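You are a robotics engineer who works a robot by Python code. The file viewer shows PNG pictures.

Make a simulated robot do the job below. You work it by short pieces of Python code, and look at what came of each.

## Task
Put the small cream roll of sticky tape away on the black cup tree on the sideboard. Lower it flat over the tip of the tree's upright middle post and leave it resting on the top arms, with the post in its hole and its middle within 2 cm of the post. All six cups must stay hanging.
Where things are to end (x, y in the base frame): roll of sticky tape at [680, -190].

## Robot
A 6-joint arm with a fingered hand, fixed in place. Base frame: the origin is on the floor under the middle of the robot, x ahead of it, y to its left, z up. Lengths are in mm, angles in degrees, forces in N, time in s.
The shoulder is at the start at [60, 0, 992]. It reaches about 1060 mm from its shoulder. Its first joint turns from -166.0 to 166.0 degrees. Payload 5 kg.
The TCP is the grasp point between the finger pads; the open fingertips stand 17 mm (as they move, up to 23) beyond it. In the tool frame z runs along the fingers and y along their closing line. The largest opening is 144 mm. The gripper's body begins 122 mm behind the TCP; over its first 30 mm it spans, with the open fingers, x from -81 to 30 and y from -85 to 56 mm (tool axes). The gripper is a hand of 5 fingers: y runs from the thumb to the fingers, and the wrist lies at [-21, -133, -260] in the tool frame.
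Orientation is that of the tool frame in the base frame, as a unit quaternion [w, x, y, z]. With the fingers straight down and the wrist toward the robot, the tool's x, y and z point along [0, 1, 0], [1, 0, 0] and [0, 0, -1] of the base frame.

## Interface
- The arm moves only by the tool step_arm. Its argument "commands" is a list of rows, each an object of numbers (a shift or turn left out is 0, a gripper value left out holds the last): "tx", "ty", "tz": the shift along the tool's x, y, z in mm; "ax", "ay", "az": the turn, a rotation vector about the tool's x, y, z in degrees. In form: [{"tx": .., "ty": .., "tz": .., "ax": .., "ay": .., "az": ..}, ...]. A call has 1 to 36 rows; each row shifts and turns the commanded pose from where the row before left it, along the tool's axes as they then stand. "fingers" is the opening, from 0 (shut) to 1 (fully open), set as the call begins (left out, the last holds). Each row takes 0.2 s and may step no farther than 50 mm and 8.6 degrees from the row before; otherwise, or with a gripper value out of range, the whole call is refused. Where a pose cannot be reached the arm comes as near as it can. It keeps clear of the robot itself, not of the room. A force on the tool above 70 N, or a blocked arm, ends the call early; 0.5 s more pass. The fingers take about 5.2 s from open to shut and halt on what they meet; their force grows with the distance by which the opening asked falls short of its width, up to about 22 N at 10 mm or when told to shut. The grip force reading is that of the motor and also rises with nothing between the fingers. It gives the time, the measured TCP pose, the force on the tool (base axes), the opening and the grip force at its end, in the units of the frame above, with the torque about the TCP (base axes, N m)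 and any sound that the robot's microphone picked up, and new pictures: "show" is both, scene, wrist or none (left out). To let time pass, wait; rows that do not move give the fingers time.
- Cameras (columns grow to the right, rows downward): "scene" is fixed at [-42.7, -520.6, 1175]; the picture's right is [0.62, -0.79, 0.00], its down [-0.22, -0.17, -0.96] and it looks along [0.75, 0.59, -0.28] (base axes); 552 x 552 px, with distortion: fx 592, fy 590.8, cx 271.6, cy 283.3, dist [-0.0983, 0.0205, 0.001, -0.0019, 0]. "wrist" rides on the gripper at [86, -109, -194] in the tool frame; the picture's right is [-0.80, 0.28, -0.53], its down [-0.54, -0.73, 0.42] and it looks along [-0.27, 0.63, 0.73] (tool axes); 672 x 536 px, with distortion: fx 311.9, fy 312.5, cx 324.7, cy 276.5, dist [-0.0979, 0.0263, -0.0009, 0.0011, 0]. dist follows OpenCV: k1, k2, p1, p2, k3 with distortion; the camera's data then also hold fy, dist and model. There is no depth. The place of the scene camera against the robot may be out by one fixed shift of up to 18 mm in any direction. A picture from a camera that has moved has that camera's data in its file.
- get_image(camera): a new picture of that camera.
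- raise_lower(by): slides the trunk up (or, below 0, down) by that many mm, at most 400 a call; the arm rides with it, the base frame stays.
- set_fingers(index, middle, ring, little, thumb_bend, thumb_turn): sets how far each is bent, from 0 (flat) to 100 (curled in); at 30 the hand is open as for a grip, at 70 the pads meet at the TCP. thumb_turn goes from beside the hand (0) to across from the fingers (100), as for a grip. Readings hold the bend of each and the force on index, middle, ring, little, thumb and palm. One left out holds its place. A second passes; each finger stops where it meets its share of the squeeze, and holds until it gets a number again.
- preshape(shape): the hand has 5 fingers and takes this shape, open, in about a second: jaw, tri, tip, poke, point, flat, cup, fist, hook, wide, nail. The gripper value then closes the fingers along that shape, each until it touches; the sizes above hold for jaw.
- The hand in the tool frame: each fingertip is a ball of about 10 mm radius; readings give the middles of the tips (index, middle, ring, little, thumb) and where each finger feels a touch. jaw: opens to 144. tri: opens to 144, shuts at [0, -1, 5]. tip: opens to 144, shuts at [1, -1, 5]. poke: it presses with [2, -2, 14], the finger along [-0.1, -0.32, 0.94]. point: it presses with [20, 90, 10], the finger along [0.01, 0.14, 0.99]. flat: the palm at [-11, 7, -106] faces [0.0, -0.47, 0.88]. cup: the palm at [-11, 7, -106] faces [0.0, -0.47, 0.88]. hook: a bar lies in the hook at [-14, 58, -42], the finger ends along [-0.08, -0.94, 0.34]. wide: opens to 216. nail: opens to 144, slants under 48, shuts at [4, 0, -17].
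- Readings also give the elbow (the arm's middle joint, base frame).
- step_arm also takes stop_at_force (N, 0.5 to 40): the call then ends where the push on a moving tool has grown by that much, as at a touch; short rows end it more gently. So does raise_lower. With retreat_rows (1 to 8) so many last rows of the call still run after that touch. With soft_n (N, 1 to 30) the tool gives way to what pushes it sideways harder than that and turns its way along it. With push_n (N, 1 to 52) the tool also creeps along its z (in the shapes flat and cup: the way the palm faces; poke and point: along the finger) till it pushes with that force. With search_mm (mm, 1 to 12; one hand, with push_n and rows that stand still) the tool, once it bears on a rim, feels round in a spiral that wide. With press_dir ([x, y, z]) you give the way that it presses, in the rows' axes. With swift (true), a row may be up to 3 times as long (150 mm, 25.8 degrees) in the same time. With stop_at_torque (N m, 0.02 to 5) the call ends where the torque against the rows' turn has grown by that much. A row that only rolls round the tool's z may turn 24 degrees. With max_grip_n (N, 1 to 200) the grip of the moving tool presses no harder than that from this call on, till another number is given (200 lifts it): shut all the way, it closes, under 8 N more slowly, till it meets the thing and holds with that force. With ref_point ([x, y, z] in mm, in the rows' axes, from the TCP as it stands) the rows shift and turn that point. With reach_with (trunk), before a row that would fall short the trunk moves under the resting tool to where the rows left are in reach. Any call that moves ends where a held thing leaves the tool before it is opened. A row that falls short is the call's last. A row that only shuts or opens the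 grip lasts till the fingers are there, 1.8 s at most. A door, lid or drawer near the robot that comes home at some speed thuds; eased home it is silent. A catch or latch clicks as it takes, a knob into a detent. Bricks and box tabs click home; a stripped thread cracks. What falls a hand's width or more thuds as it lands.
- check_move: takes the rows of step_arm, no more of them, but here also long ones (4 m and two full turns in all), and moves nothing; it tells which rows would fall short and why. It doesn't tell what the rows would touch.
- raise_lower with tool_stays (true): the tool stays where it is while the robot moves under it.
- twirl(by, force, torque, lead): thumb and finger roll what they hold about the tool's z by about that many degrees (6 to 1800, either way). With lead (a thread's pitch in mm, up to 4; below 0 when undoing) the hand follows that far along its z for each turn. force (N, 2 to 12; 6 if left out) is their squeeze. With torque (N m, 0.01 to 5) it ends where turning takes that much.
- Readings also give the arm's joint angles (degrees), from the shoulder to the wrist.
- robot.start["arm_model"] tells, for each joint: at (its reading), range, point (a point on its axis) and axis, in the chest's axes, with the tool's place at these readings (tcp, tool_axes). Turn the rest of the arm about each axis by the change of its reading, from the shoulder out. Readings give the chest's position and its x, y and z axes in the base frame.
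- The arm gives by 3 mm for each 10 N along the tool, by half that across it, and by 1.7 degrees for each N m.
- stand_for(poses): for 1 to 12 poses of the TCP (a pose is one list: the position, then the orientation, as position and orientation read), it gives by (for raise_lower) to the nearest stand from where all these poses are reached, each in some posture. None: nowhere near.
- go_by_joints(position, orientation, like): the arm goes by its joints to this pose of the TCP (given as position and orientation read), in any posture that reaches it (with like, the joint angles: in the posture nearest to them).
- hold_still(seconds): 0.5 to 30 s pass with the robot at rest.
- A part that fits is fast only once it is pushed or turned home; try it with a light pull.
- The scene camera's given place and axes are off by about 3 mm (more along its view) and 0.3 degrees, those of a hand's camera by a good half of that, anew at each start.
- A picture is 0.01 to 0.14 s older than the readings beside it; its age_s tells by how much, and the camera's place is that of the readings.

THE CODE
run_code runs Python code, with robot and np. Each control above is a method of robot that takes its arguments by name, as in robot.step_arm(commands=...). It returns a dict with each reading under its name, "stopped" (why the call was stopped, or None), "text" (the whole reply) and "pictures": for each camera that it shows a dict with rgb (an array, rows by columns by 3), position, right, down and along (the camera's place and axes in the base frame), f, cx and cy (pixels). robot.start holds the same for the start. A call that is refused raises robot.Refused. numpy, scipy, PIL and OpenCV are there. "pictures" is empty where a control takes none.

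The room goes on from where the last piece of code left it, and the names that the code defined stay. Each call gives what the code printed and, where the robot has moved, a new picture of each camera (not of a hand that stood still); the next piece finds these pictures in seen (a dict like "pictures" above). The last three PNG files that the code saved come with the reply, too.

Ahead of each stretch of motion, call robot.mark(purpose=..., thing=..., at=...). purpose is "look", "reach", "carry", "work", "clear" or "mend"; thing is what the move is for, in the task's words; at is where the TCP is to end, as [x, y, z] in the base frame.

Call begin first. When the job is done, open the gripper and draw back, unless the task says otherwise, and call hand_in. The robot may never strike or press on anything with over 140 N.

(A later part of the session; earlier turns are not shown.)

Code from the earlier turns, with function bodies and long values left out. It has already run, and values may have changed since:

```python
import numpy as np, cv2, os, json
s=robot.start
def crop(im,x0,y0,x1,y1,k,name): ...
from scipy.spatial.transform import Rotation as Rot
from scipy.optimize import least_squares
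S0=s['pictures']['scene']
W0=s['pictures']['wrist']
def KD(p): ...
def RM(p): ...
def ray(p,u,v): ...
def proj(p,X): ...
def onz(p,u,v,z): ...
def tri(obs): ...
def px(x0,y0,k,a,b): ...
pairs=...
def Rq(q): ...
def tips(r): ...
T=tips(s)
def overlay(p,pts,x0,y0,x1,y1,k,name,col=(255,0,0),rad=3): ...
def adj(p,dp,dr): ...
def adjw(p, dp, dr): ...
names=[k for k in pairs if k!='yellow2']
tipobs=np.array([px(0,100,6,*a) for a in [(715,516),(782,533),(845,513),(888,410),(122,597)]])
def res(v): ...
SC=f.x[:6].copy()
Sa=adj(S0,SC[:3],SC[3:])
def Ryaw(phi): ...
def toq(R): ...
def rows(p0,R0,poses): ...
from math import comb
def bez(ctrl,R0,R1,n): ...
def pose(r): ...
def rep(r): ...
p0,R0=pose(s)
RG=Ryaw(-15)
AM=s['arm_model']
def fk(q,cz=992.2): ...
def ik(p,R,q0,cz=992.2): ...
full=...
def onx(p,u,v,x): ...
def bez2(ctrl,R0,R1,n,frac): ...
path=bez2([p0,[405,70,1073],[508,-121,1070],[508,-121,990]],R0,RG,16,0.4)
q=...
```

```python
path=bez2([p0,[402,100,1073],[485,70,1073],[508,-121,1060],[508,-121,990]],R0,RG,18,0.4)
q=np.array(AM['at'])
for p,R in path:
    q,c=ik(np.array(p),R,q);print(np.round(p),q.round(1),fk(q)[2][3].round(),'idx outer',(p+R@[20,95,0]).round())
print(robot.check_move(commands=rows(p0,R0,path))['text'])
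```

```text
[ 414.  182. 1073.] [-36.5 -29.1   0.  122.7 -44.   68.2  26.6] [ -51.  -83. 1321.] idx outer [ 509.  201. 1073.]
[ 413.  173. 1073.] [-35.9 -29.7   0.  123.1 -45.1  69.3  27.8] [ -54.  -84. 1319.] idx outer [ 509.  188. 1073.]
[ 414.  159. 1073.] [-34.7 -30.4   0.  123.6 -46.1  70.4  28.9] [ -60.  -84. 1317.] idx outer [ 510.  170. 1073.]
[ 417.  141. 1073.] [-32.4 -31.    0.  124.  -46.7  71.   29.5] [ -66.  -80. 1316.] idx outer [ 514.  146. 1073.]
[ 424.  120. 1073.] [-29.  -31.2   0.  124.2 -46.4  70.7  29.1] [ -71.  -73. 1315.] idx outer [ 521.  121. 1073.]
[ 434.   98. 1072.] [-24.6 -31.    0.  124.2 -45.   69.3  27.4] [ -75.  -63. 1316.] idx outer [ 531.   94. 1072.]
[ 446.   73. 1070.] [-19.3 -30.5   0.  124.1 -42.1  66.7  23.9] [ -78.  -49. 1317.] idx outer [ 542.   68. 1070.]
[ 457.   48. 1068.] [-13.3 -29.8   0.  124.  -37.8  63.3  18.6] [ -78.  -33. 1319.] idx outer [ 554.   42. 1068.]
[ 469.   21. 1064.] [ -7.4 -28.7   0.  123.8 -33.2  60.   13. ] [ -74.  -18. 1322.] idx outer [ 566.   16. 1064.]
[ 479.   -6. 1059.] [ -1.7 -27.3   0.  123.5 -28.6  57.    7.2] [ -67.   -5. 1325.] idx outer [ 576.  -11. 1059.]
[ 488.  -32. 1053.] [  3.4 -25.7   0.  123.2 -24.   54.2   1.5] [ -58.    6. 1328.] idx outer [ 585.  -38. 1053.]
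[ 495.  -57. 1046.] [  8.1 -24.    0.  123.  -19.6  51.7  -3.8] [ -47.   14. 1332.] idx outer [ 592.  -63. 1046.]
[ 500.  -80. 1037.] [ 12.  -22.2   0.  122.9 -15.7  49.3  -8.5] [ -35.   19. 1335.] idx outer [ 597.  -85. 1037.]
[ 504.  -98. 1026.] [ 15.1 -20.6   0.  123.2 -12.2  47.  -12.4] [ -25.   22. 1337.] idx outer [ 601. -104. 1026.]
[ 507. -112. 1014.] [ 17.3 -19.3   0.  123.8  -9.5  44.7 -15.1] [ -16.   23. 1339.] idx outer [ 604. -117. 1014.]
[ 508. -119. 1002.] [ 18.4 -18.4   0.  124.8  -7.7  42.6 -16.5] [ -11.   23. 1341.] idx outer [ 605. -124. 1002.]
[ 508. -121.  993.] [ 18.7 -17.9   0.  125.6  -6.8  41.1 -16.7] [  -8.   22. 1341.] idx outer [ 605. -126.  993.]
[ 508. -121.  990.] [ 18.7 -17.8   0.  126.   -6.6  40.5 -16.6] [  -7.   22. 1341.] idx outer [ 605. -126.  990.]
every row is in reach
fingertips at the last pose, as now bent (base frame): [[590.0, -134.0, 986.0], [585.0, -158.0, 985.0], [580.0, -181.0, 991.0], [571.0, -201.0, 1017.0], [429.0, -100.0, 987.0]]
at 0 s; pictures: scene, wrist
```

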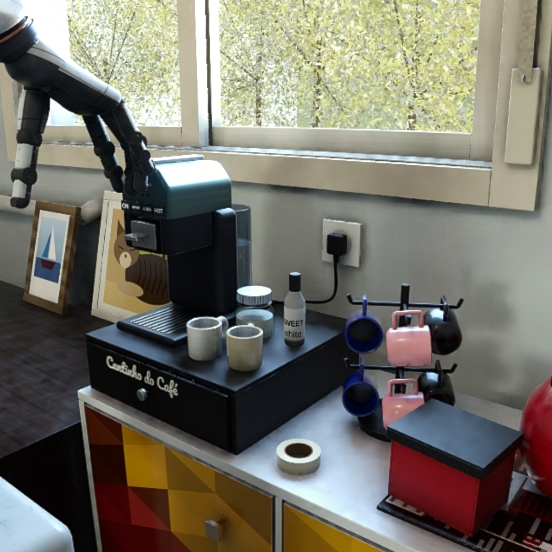

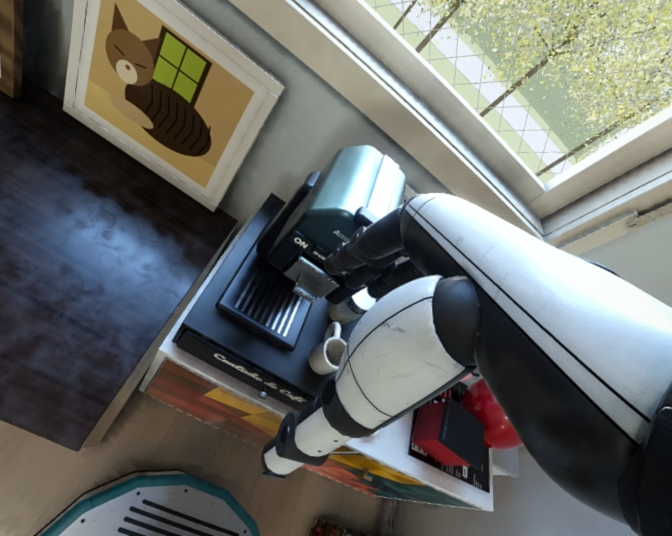

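```python
robot.mark(purpose='reach',thing='roll of sticky tape',at=[513,-122,742])
r=robot.preshape(shape='tri');rep(r)
r=robot.step_arm(commands=rows(p0,R0,path),fingers=0.6);rep(r)
```

```text
time_s: 0.9
position: [413.9, 185.1, 1073.6]
orientation: [0.0, 0.708, 0.707, -0.001]
wrist_force: [0.1, 0.4, 0.0]
ft_torque: [0.02, 0.0, 0.01]
opening: 142.1
finger_force: 0.0
shape: tri
bend: [31.0, 30.0, 94.0, 93.0, 31.0, 97.0]
finger forces: [0.0, 0.0, 0.1, 0.1, 0.0, 0.0]
fingertips: [[12.4, 81.4, 5.5], [-13.3, 81.9, 6.5], [-35.4, -10.4, -75.5], [-51.6, -13.6, -79.4], [-0.8, -83.3, 2.6]]
joint angles: [-36.4, -28.8, 0.0, 122.5, -43.6, 67.8, 26.0]
elbow: [-49.5, -80.1, 1320.2]
trunk travel left (down, up): [-401.0, 189.0]
chest position: [-0.3, 0.1, 992.2]
chest axes: [[1.0, 0.0, 0.0], [0.0, 1.0, -0.0006], [0.0, 0.0006, 1.0]]
time_s: 4.9
position: [508.6, -121.3, 991.1]
orientation: [0.002, 0.793, 0.609, 0.002]
wrist_force: [0.0, -0.4, 0.4]
ft_torque: [0.01, 0.01, -0.04]
opening: 88.3
finger_force: 0.0
shape: tri
bend: [46.0, 46.0, 95.0, 96.0, 45.0, 99.0]
finger forces: [0.1, 0.1, 0.0, 0.0, 0.0, 0.0]
fingertips: [[12.5, 52.5, 5.9], [-11.9, 53.2, 5.8], [-35.3, -10.8, -78.2], [-51.5, -11.7, -87.6], [0.3, -54.3, 4.9]]
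joint angles: [19.0, -17.8, 0.0, 126.0, -6.2, 40.4, -17.1]
elbow: [-8.2, 23.7, 1343.2]
joints allow a turn about the tool's z of: [230.0, -110.0]
trunk travel left (down, up): [-401.0, 189.0]
chest position: [0.0, -0.3, 992.2]
chest axes: [[1.0, 0.0, -0.0003], [0.0, 1.0, -0.0002], [0.0003, 0.0002, 1.0]]
at 5 s; pictures: scene, wrist
```

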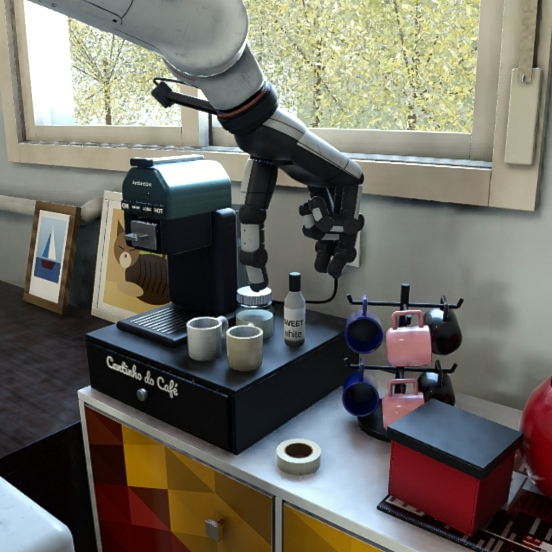

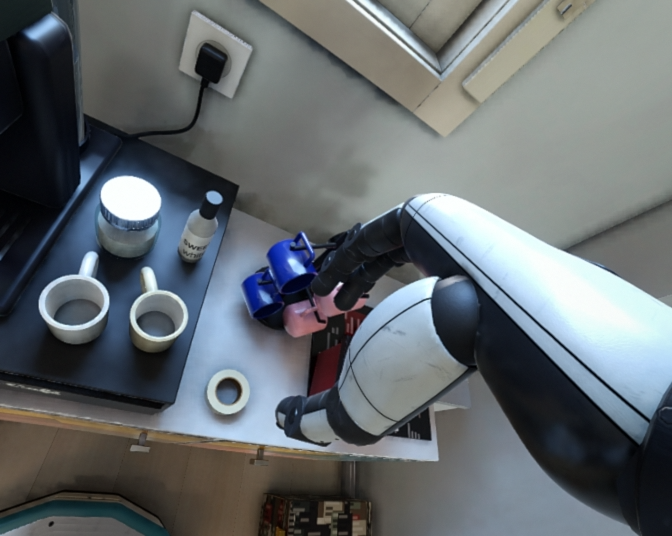

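```python
r1=r;S1=seen['scene'];W1=seen['wrist']
crop(W1['rgb'],195,360,265,425,12,'a.png')
crop(W1['rgb'],230,210,390,350,7,'b.png')
S1a=adj(S1,SC[:3],SC[3:])
overlay(S1a,tips(r1),220,170,380,310,7,'c.png')
print(tri([(Sa,*px(260,420,12,466,364)),(W1,228,391.5)]))
```

```text
(array([ 509.5, -127.4,  740.8]), [0.5, 0.5])
at 5 s; pictures: a.png, b.png, c.png
```

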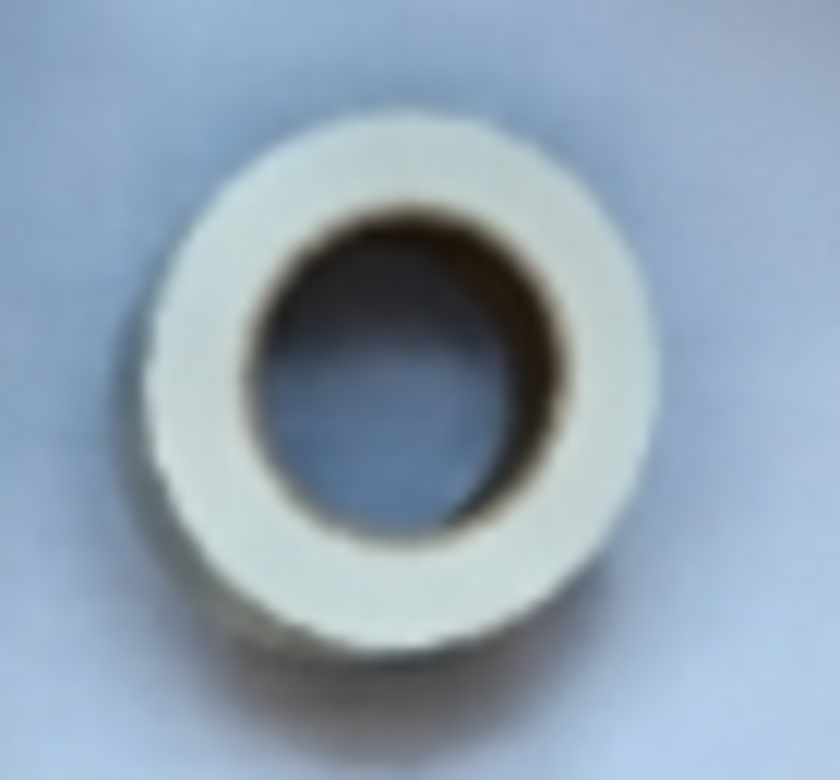

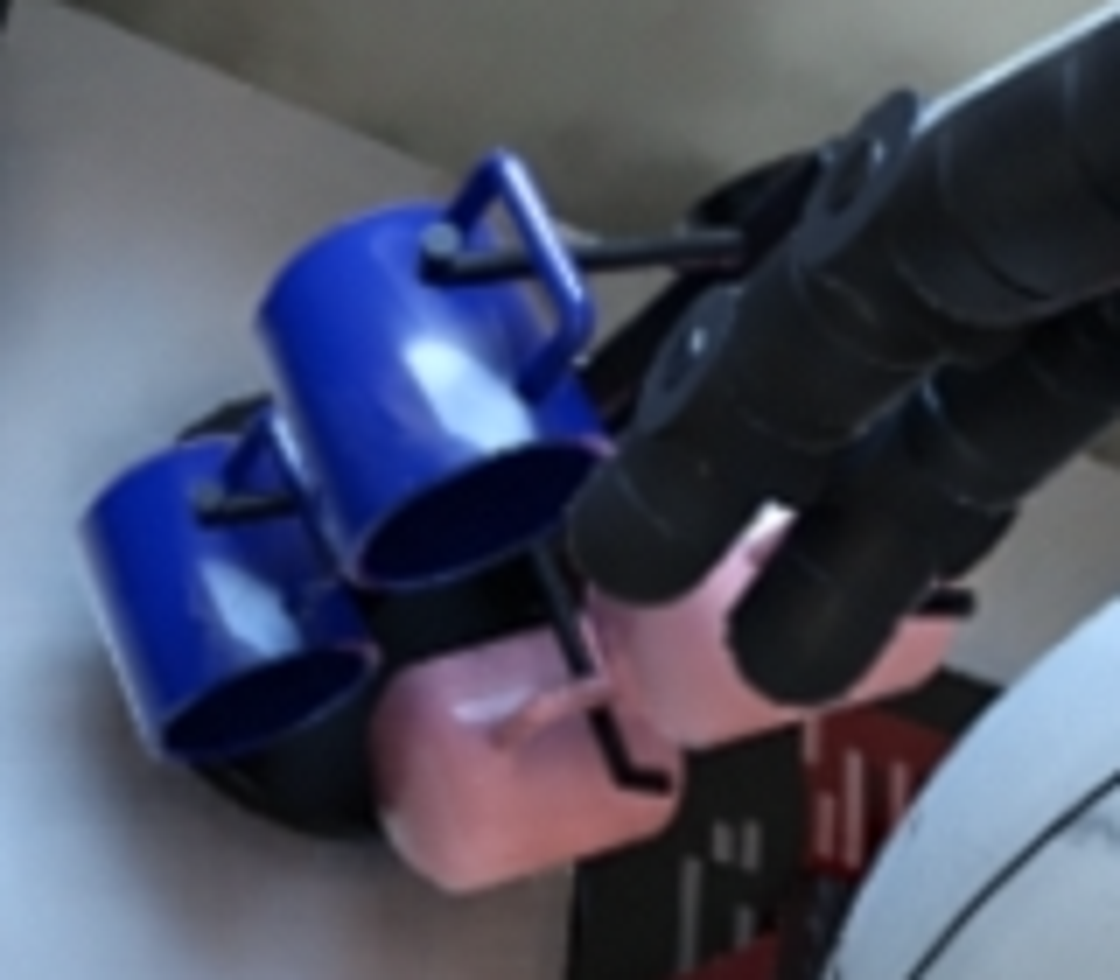

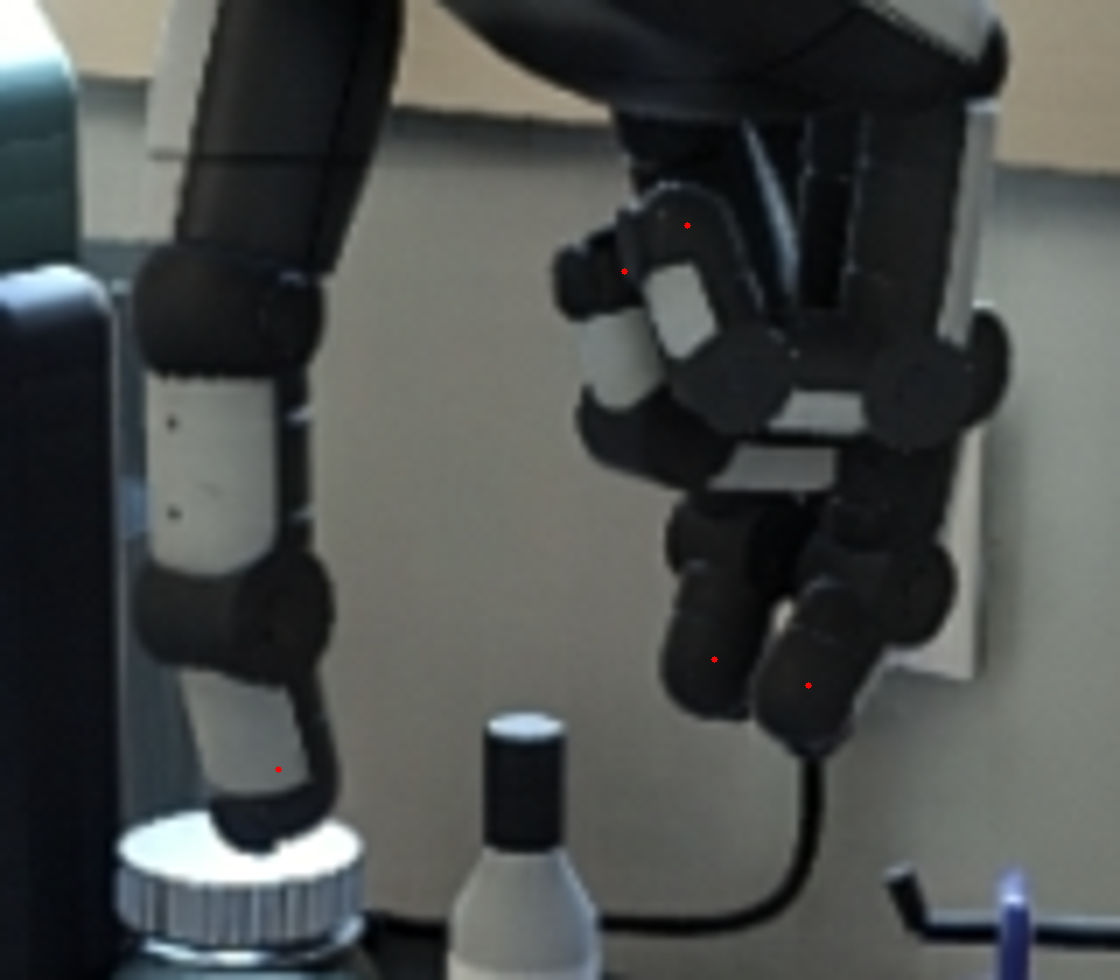

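```python
robot.mark(purpose='reach',thing='roll of sticky tape',at=[510,-127,741])
r=robot.raise_lower(by=-180);rep(r)
```

```text
time_s: 7.7
position: [508.0, -121.3, 811.1]
orientation: [0.002, 0.793, 0.609, 0.002]
wrist_force: [-0.1, -0.2, 0.4]
ft_torque: [-0.02, -0.03, 0.0]
opening: 88.3
finger_force: 0.1
shape: tri
bend: [46.0, 46.0, 95.0, 96.0, 45.0, 99.0]
finger forces: [0.0, 0.0, 0.0, 0.1, 0.1, 0.1]
fingertips: [[12.5, 52.5, 5.9], [-11.9, 53.2, 5.8], [-35.3, -10.8, -78.2], [-51.5, -11.7, -87.6], [0.3, -54.3, 4.9]]
joint angles: [18.9, -17.8, 0.0, 126.0, -6.2, 40.3, -17.0]
elbow: [-5.7, 22.6, 1161.8]
trunk travel left (down, up): [-221.0, 369.0]
chest position: [1.1, -0.0, 811.3]
chest axes: [[1.0, 0.0, -0.0003], [0.0, 1.0, -0.0002], [0.0003, 0.0002, 1.0]]
at 8 s; pictures: scene, wrist
```

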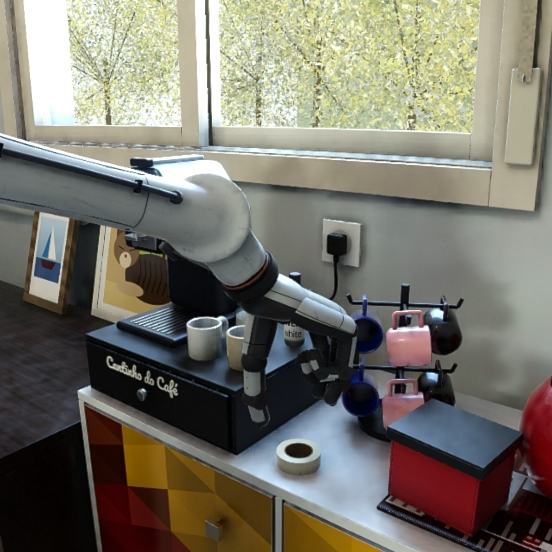

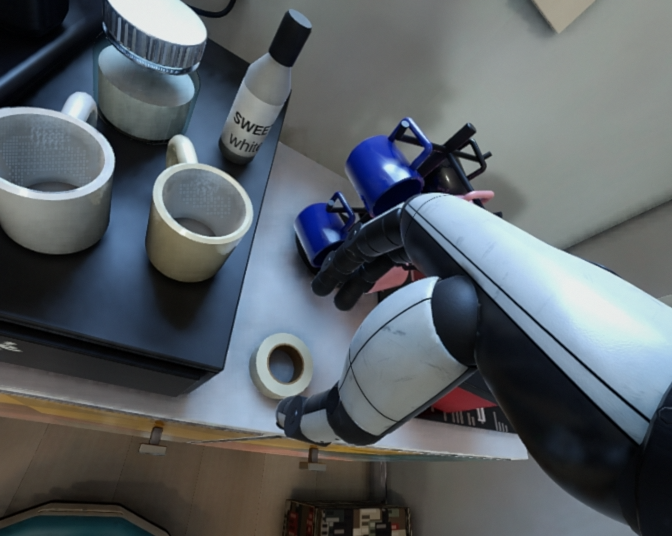

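```python
r2=r;S2=seen['scene'];W2=seen['wrist']
crop(W2['rgb'],240,322,325,410,11,'a.png')
crop(W2['rgb'],380,100,510,220,8,'b.png')
crop(S0['rgb'],385,275,425,325,20,'c.png')
```

```text
at 8 s; pictures: a.png, b.png, c.png
```

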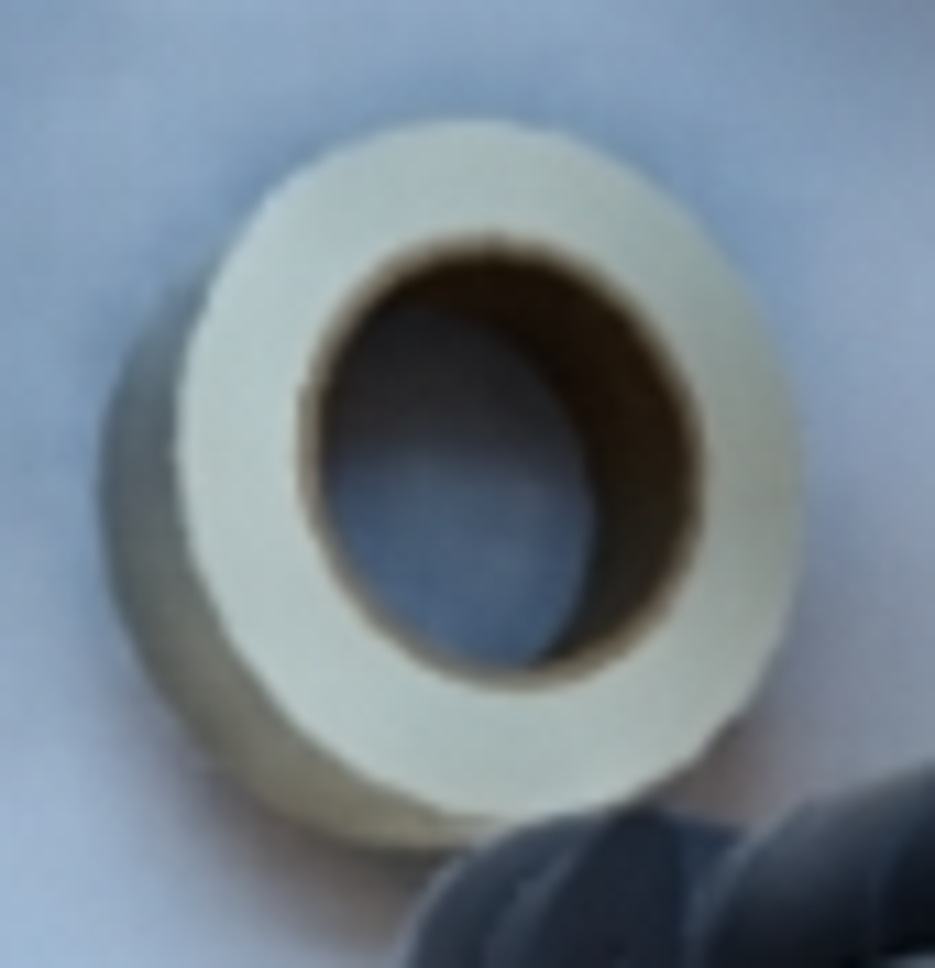

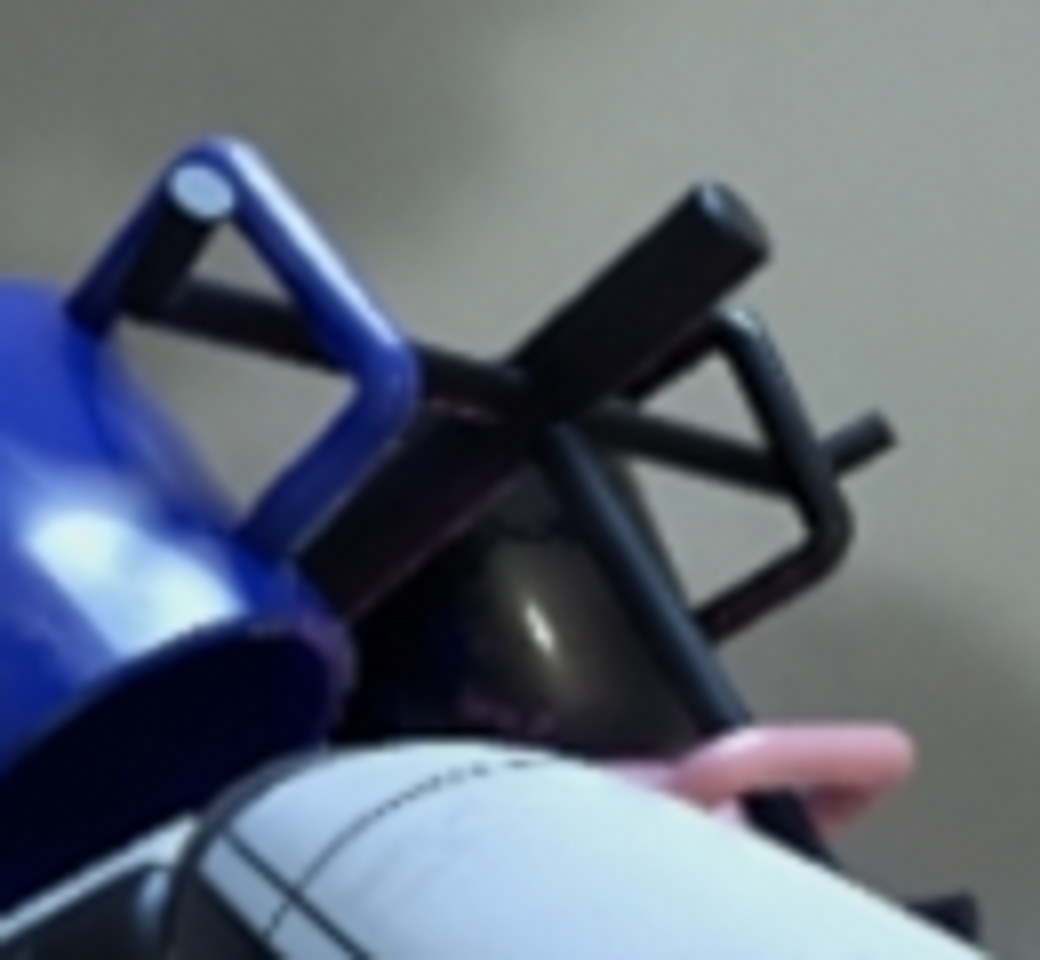

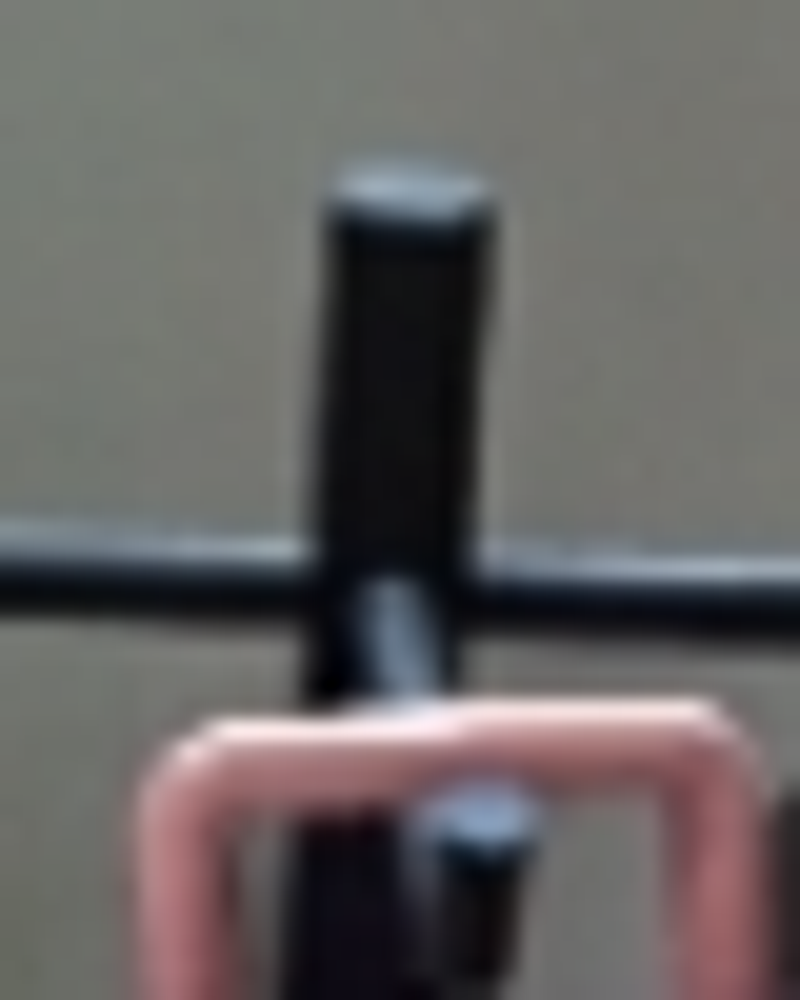

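```python
cams={'S':S0,'W0':W0,'W1':W1,'W2':W2}
obs={k:{'S':pairs[k][0],'W0':pairs[k][1]} for k in names}
obs['post']={'S':px(385,275,20,410,195),'W2':px(380,100,8,735,220)}
obs['cross']={'S':px(385,275,20,392,580),'W2':px(380,100,8,543,405)}
obs['ltip']={'S':px(320,260,5,143,176),'W2':px(380,100,8,203,192),'W1':px(230,210,7,441,240)}
obs['rtip']={'S':px(320,260,5,710,196),'W2':px(380,100,8,886,424)}
obs['ftip']={'S':px(385,275,20,485,822),'W1':px(230,210,7,970,600)}
obs['tape']={'S':px(260,420,12,466,364),'W1':px(195,360,12,405,372),'W2':px(240,322,11,506,454)}
keys=list(obs)
X0=np.array([tri([(cams[c],*uv) for c,uv in obs[k].items()])[0] for k in keys])
T1=tips(r1)[[0,1]];tipobs1=np.array([px(220,170,7,714,665),px(220,170,7,806,692)])
def camset(v): return {c:(adj(p,v[:3],v[3:6]) if c=='S' else adjw(p,v[6:9],v[9:12])) for c,p in cams.items()}
def res(v):
    C=camset(v);X=v[12:].reshape(-1,3)
    r=[v[:3]/9,v[3:6]/.25,v[6:9]/1.7,v[9:12]/.17]
    for k,x in zip(keys,X):
        for c,uv in obs[k].items(): r.append((proj(C[c],x)[0]-uv)/.7)
    r.append(((proj(C['S'],T)-tipobs)/1.5).ravel());r.append(((proj(C['S'],T1)-tipobs1)/1.2).ravel())
    return np.concatenate(r)
f=least_squares(res,np.r_[np.zeros(12),X0.ravel()]);print(f.x[:12].round(2),f.cost)
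CAL=f.x[:12].copy();C=camset(CAL);PT=dict(zip(keys,f.x[12:].reshape(-1,3)))
for k in keys:print(k,PT[k].round(1))
def circ(c,r,n=40):
    a=np.linspace(0,2*np.pi,n,endpoint=False);return np.array(c)+r*np.c_[np.cos(a),np.sin(a),0*a]
tc=PT['tape']
pts=np.r_[circ(tc,30),circ(tc,19),circ(tc-[0,0,19],30)]
overlay(C['W2'],pts,240,322,325,410,11,'a.png')
overlay(C['S'],pts,260,420,340,490,12,'b.png')
```

```text
[-10.64  -6.84   2.13   0.06   0.22  -0.05  -0.63  -1.71  -3.83   0.11   0.02  -0.05] 10.544372414623016
sb corner [453.1 294.8 717.7]
box top corner [472.4 283.2 820. ]
knob [451.8 118.2 768.6]
yellow [449.8 175.5 697.6]
mat corner [ 489.8 -259.1  719.1]
redlid FL [ 514.5 -252.9  818.2]
redlid BL [ 613.7 -268.2  817.5]
redlid BR [ 596.5 -388.7  817.1]
redlid FR [ 495.6 -375.4  817.8]
post [ 688.  -182.8  937.9]
cross [ 686.9 -183.7  909.9]
ltip [ 648.3 -114.4  920.4]
rtip [ 729.1 -251.9  920.3]
ftip [ 618.7 -224.   921.5]
tape [ 512.3 -126.2  737.6]
at 8 s; pictures: a.png, b.png
```

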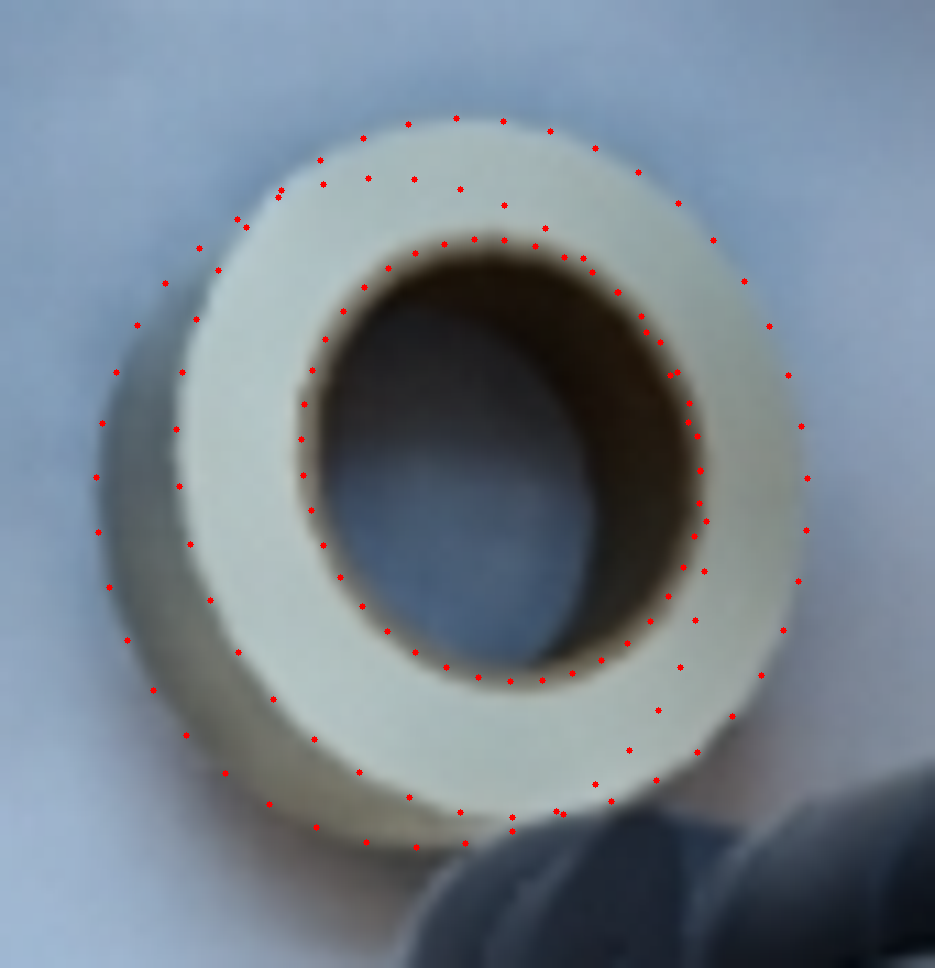

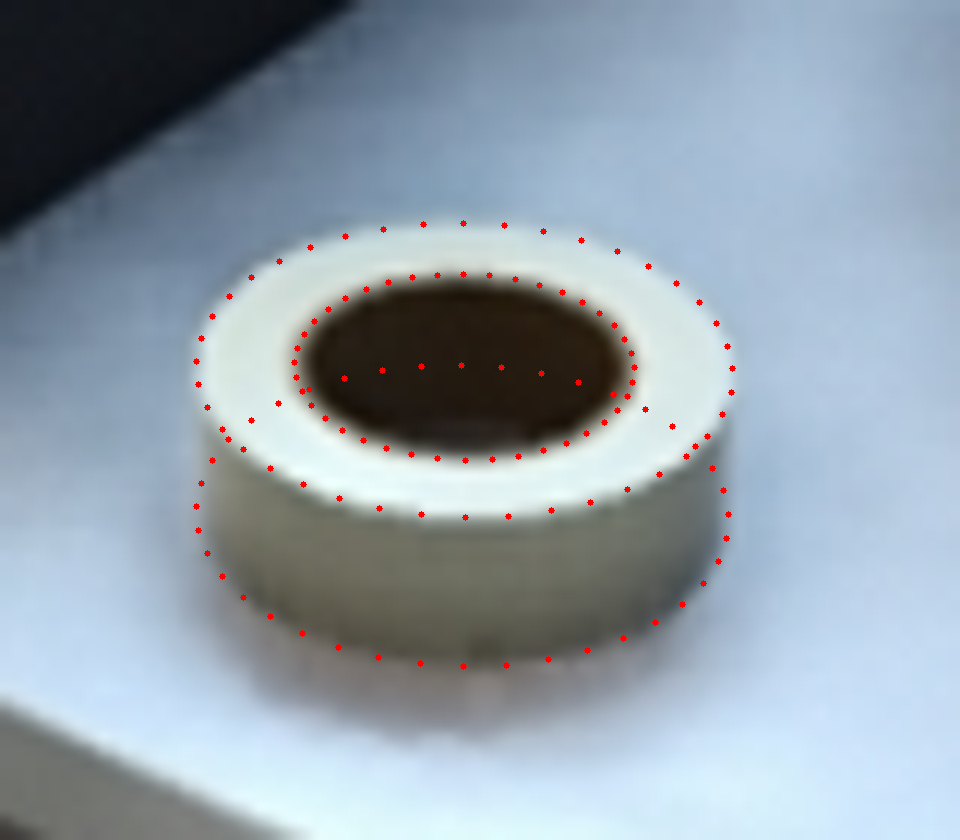

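```python
for rr,W in((s,W0),(r1,W1),(r2,W2)):
    p,R=pose(rr);print((R.T@(W['position']-p)).round(1),(R.T@W['along']).round(4),(R.T@W['right']).round(4))
p,R=pose(r2)
G=np.array([511.5,-126.5,739.0])
robot.mark(purpose='reach',thing='roll of sticky tape',at=G.tolist())
r=robot.step_arm(commands=rows(p,R,bez([p,G+[0,0,40],G],R,RG,8)));rep(r)
```

```text
[  87.1 -106.8 -192.6] [-0.2689  0.6278  0.7304] [-0.7952  0.283  -0.5362]
[  85.9 -108.4 -193.3] [-0.267   0.6254  0.7332] [-0.796   0.2858 -0.5336]
[  86.5 -106.8 -191.6] [-0.267   0.6244  0.734 ] [-0.7964  0.286  -0.5329]
time_s: 9.6
position: [512.3, -126.0, 737.4]
orientation: [0.001, 0.793, 0.609, -0.001]
wrist_force: [-0.3, -0.6, 0.7]
ft_torque: [0.0, -0.06, 0.0]
opening: 87.9
finger_force: 0.1
shape: tri
bend: [46.0, 46.0, 95.0, 96.0, 45.0, 99.0]
finger forces: [0.1, 0.9, 0.0, 0.0, 0.0, 0.1]
fingertips: [[12.5, 52.5, 5.9], [-11.9, 53.2, 5.8], [-35.3, -10.8, -78.2], [-51.5, -11.7, -87.6], [0.3, -54.3, 4.9]]
touch: [-, [-18.1, 52.0, 16.8], -, -, -]
joint angles: [19.5, -12.6, 0.0, 132.1, -0.2, 27.4, -16.9]
elbow: [20.8, 15.0, 1168.4]
joints allow a turn about the tool's z of: [0.0, 0.0]
trunk travel left (down, up): [-221.0, 369.0]
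chest position: [1.1, -0.0, 811.3]
chest axes: [[1.0, 0.0, -0.0004], [0.0, 1.0, -0.0001], [0.0004, 0.0001, 1.0]]
at 10 s; pictures: scene, wrist
```

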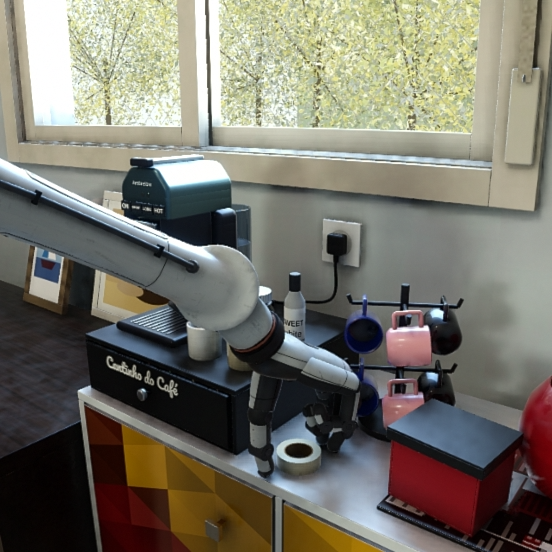

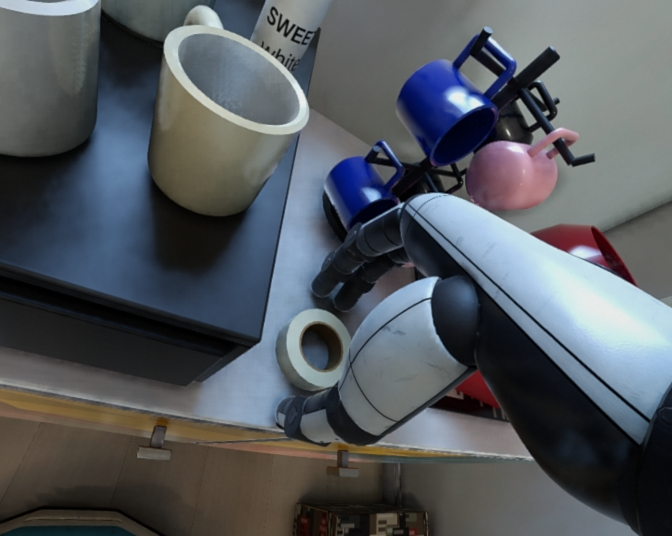

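```python
r3=r;S3=seen['scene'];W3=seen['wrist']
W3a=adjw(W3,CAL[6:9],CAL[9:12]);S3a=adj(S3,CAL[:3],CAL[3:6])
overlay(W3a,np.r_[pts,tips(r3)],260,260,380,440,6,'a.png',rad=2)
overlay(S3a,np.r_[pts,tips(r3)],235,400,365,490,8,'b.png',rad=2)
crop(W3['rgb'],440,15,610,185,6,'c.png')
```

```text
at 10 s; pictures: a.png, b.png, c.png
```

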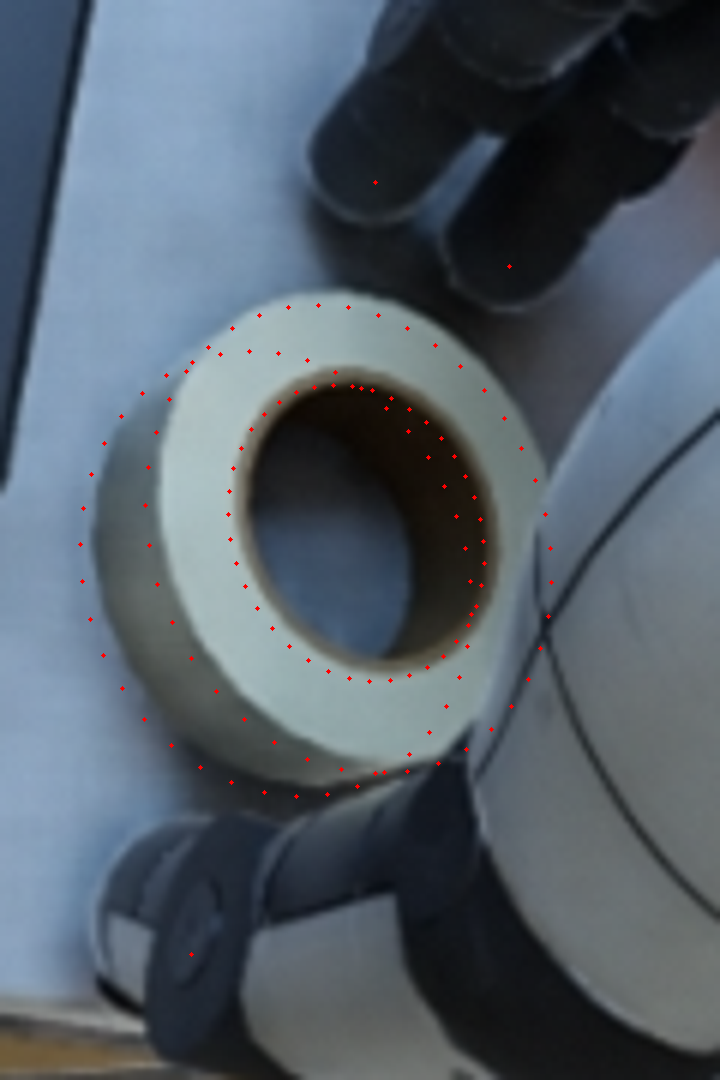

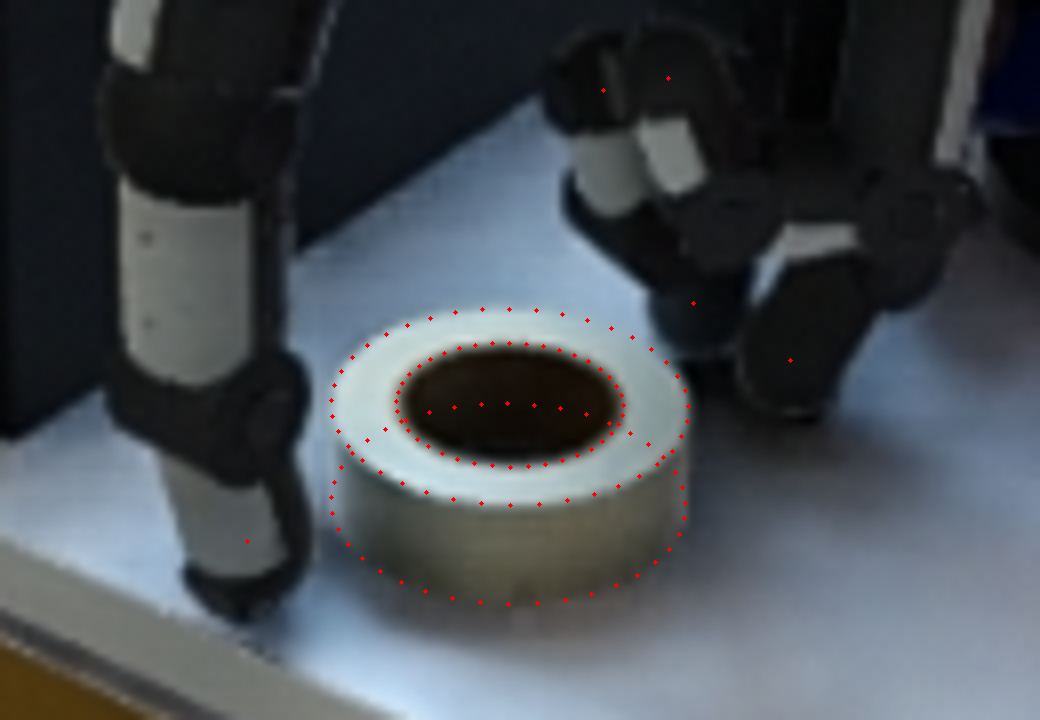

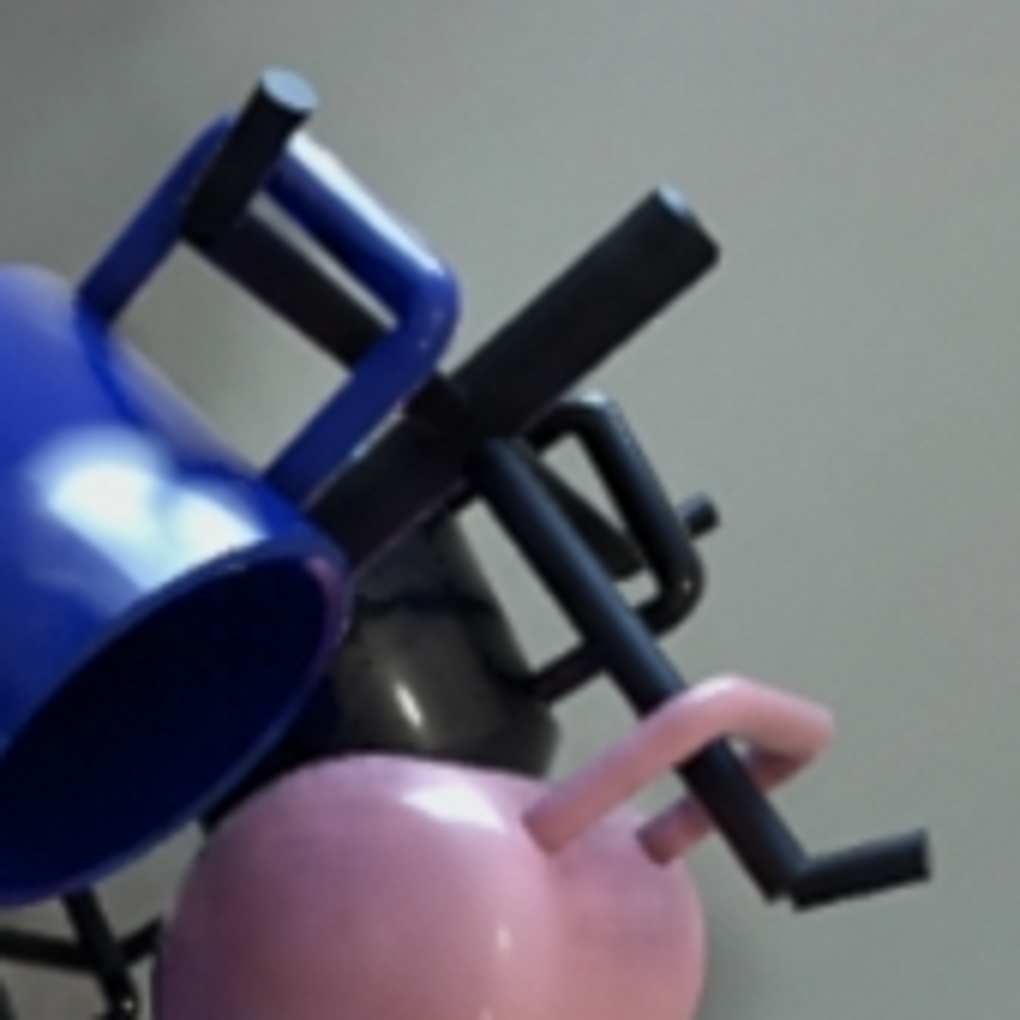

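```python
robot.mark(purpose='reach',thing='roll of sticky tape',at=[512,-126,739])
r=robot.step_arm(commands=[{'tz':-1.3}]+[{'tz':0}]*6,fingers=0.0,max_grip_n=10);rep(r)
```

```text
time_s: 11.4
position: [512.0, -125.4, 738.6]
orientation: [0.001, 0.793, 0.609, -0.001]
wrist_force: [-0.3, 0.4, 0.2]
mean force: [0.09, 0.01, -0.13]
ft_torque: [-0.04, 0.01, 0.0]
opening: 45.9
finger_force: 9.6
shape: tri
bend: [59.0, 58.0, 95.0, 96.0, 55.0, 100.0]
finger forces: [1.3, 1.0, 0.0, 0.0, 2.2, 0.1]
fingertips: [[12.6, 30.1, 6.1], [-13.0, 31.2, 5.1], [-35.0, -9.6, -79.7], [-51.5, -11.7, -87.6], [-0.2, -38.8, 4.6]]
touch: [[7.5, 23.6, 5.6], [-9.9, 22.9, 4.8], -, -, [-3.6, -29.6, 4.4]]
joint angles: [19.4, -12.9, 0.0, 132.1, -0.4, 27.7, -16.7]
elbow: [22.1, 11.3, 1166.7]
joints allow a turn about the tool's z of: [0.0, 0.0]
trunk travel left (down, up): [-221.0, 369.0]
chest position: [1.1, -0.0, 811.2]
chest axes: [[1.0, 0.0, -0.0004], [0.0, 1.0, -0.0002], [0.0004, 0.0002, 1.0]]
at 11 s; pictures: scene, wrist
```

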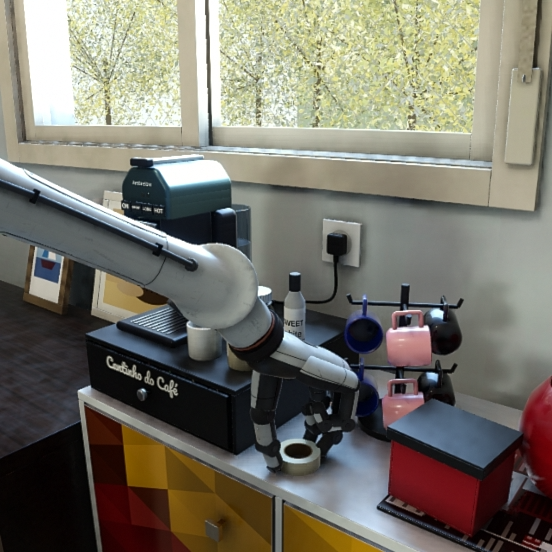

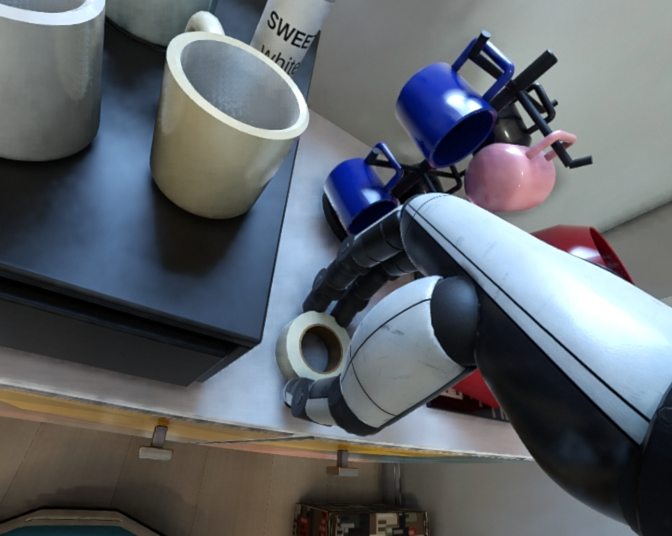

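```python
r4=r;S4=seen['scene'];W4=seen['wrist']
cams['W3']=W3
obs['post']['W3']=px(440,15,6,692,220);obs['ltip']['W3']=px(440,15,6,290,90);obs['rtip']['W3']=px(440,15,6,710,506);obs['ftip']['W3']=px(440,15,6,925,853)
obs['tape']['W3']=px(260,260,6,371,514)
obs['sill']={'S':px(0,0,2,1069,421),'W1':(445,137)}
keys=list(obs);wk=[c for c in cams if c!='S']
X0=np.array([tri([(cams[c],*uv) for c,uv in obs[k].items()])[0] for k in keys])
n0=12+6*len(wk)
def camset(v):
    C={'S':adj(S0,v[:3],v[3:6])}
    for i,c in enumerate(wk): C[c]=adjw(cams[c],v[6:9]+v[12+6*i:15+6*i],v[9:12]+v[15+6*i:18+6*i])
    return C
def res(v):
    C=camset(v);X=v[n0:].reshape(-1,3)
    r=[v[:3]/9,v[3:6]/.2,v[6:9]/1.5,v[9:12]/.15,(v[12:n0].reshape(-1,6)/[.8,.8,.8,.15,.15,.15]).ravel()]
    for k,x in zip(keys,X):
        for c,uv in obs[k].items(): r.append((proj(C[c],x)[0]-uv)/(.7 if k!='sill' else 3))
    r.append(((proj(C['S'],T)-tipobs)/1.5).ravel());r.append(((proj(C['S'],T1)-tipobs1)/1.2).ravel())
    r.append([(X[keys.index('tape')][2]-739.3)/1,(X[keys.index('sb corner')][2]-720.5)/1])
    return np.concatenate(r)
f=least_squares(res,np.r_[np.zeros(n0),X0.ravel()]);print(f.x[:12].round(2),f.cost)
CAL=f.x[:12].copy();C=camset(f.x);PT=dict(zip(keys,f.x[n0:].reshape(-1,3)))
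for k in keys[-7:]:print(k,PT[k].round(1))
print('pink handle',tri([(C['S'],*px(385,275,20,185,770)),(C['W3'],*px(440,15,6,725,700))]),tri([(C['S'],*px(385,275,20,715,745)),(C['W3'],*px(440,15,6,815,725))]))
print('blue handle',tri([(C['S'],*px(320,260,5,224,208)),(C['W3'],*px(440,15,6,435,290)),(C['W1'],*px(230,210,7,578,320))]))
p,R=pose(r4);print('tape in tool',R.T@(PT['tape']-p))
crop(W4['rgb'],260,260,380,440,6,'a.png');crop(S4['rgb'],235,400,365,490,8,'b.png')
```

```text
[-9.12 -6.35  0.49  0.1   0.11  0.01 -0.49 -0.7  -2.71  0.11  0.09 -0.03] 10.019898499657273
post [ 686.5 -182.8  939.1]
cross [ 685.4 -183.8  911.2]
ltip [ 646.7 -114.5  921.5]
rtip [ 727.3 -251.7  921.9]
ftip [ 618.3 -223.5  921.5]
tape [ 512.3 -126.7  739.4]
sill [ 885.7 -297.5 1032.1]
pink handle (array([ 629.1, -196.1,  916. ]), [0.1, 0.1]) (array([ 647.6, -225.5,  919.2]), [0.2, 0.2])
blue handle (array([ 645.2, -141.9,  918.7]), [0.9, 1.1, 0.5])
tape in tool [-1.12207601  0.65241765 -0.84268604]
at 11 s; pictures: a.png, b.png
```

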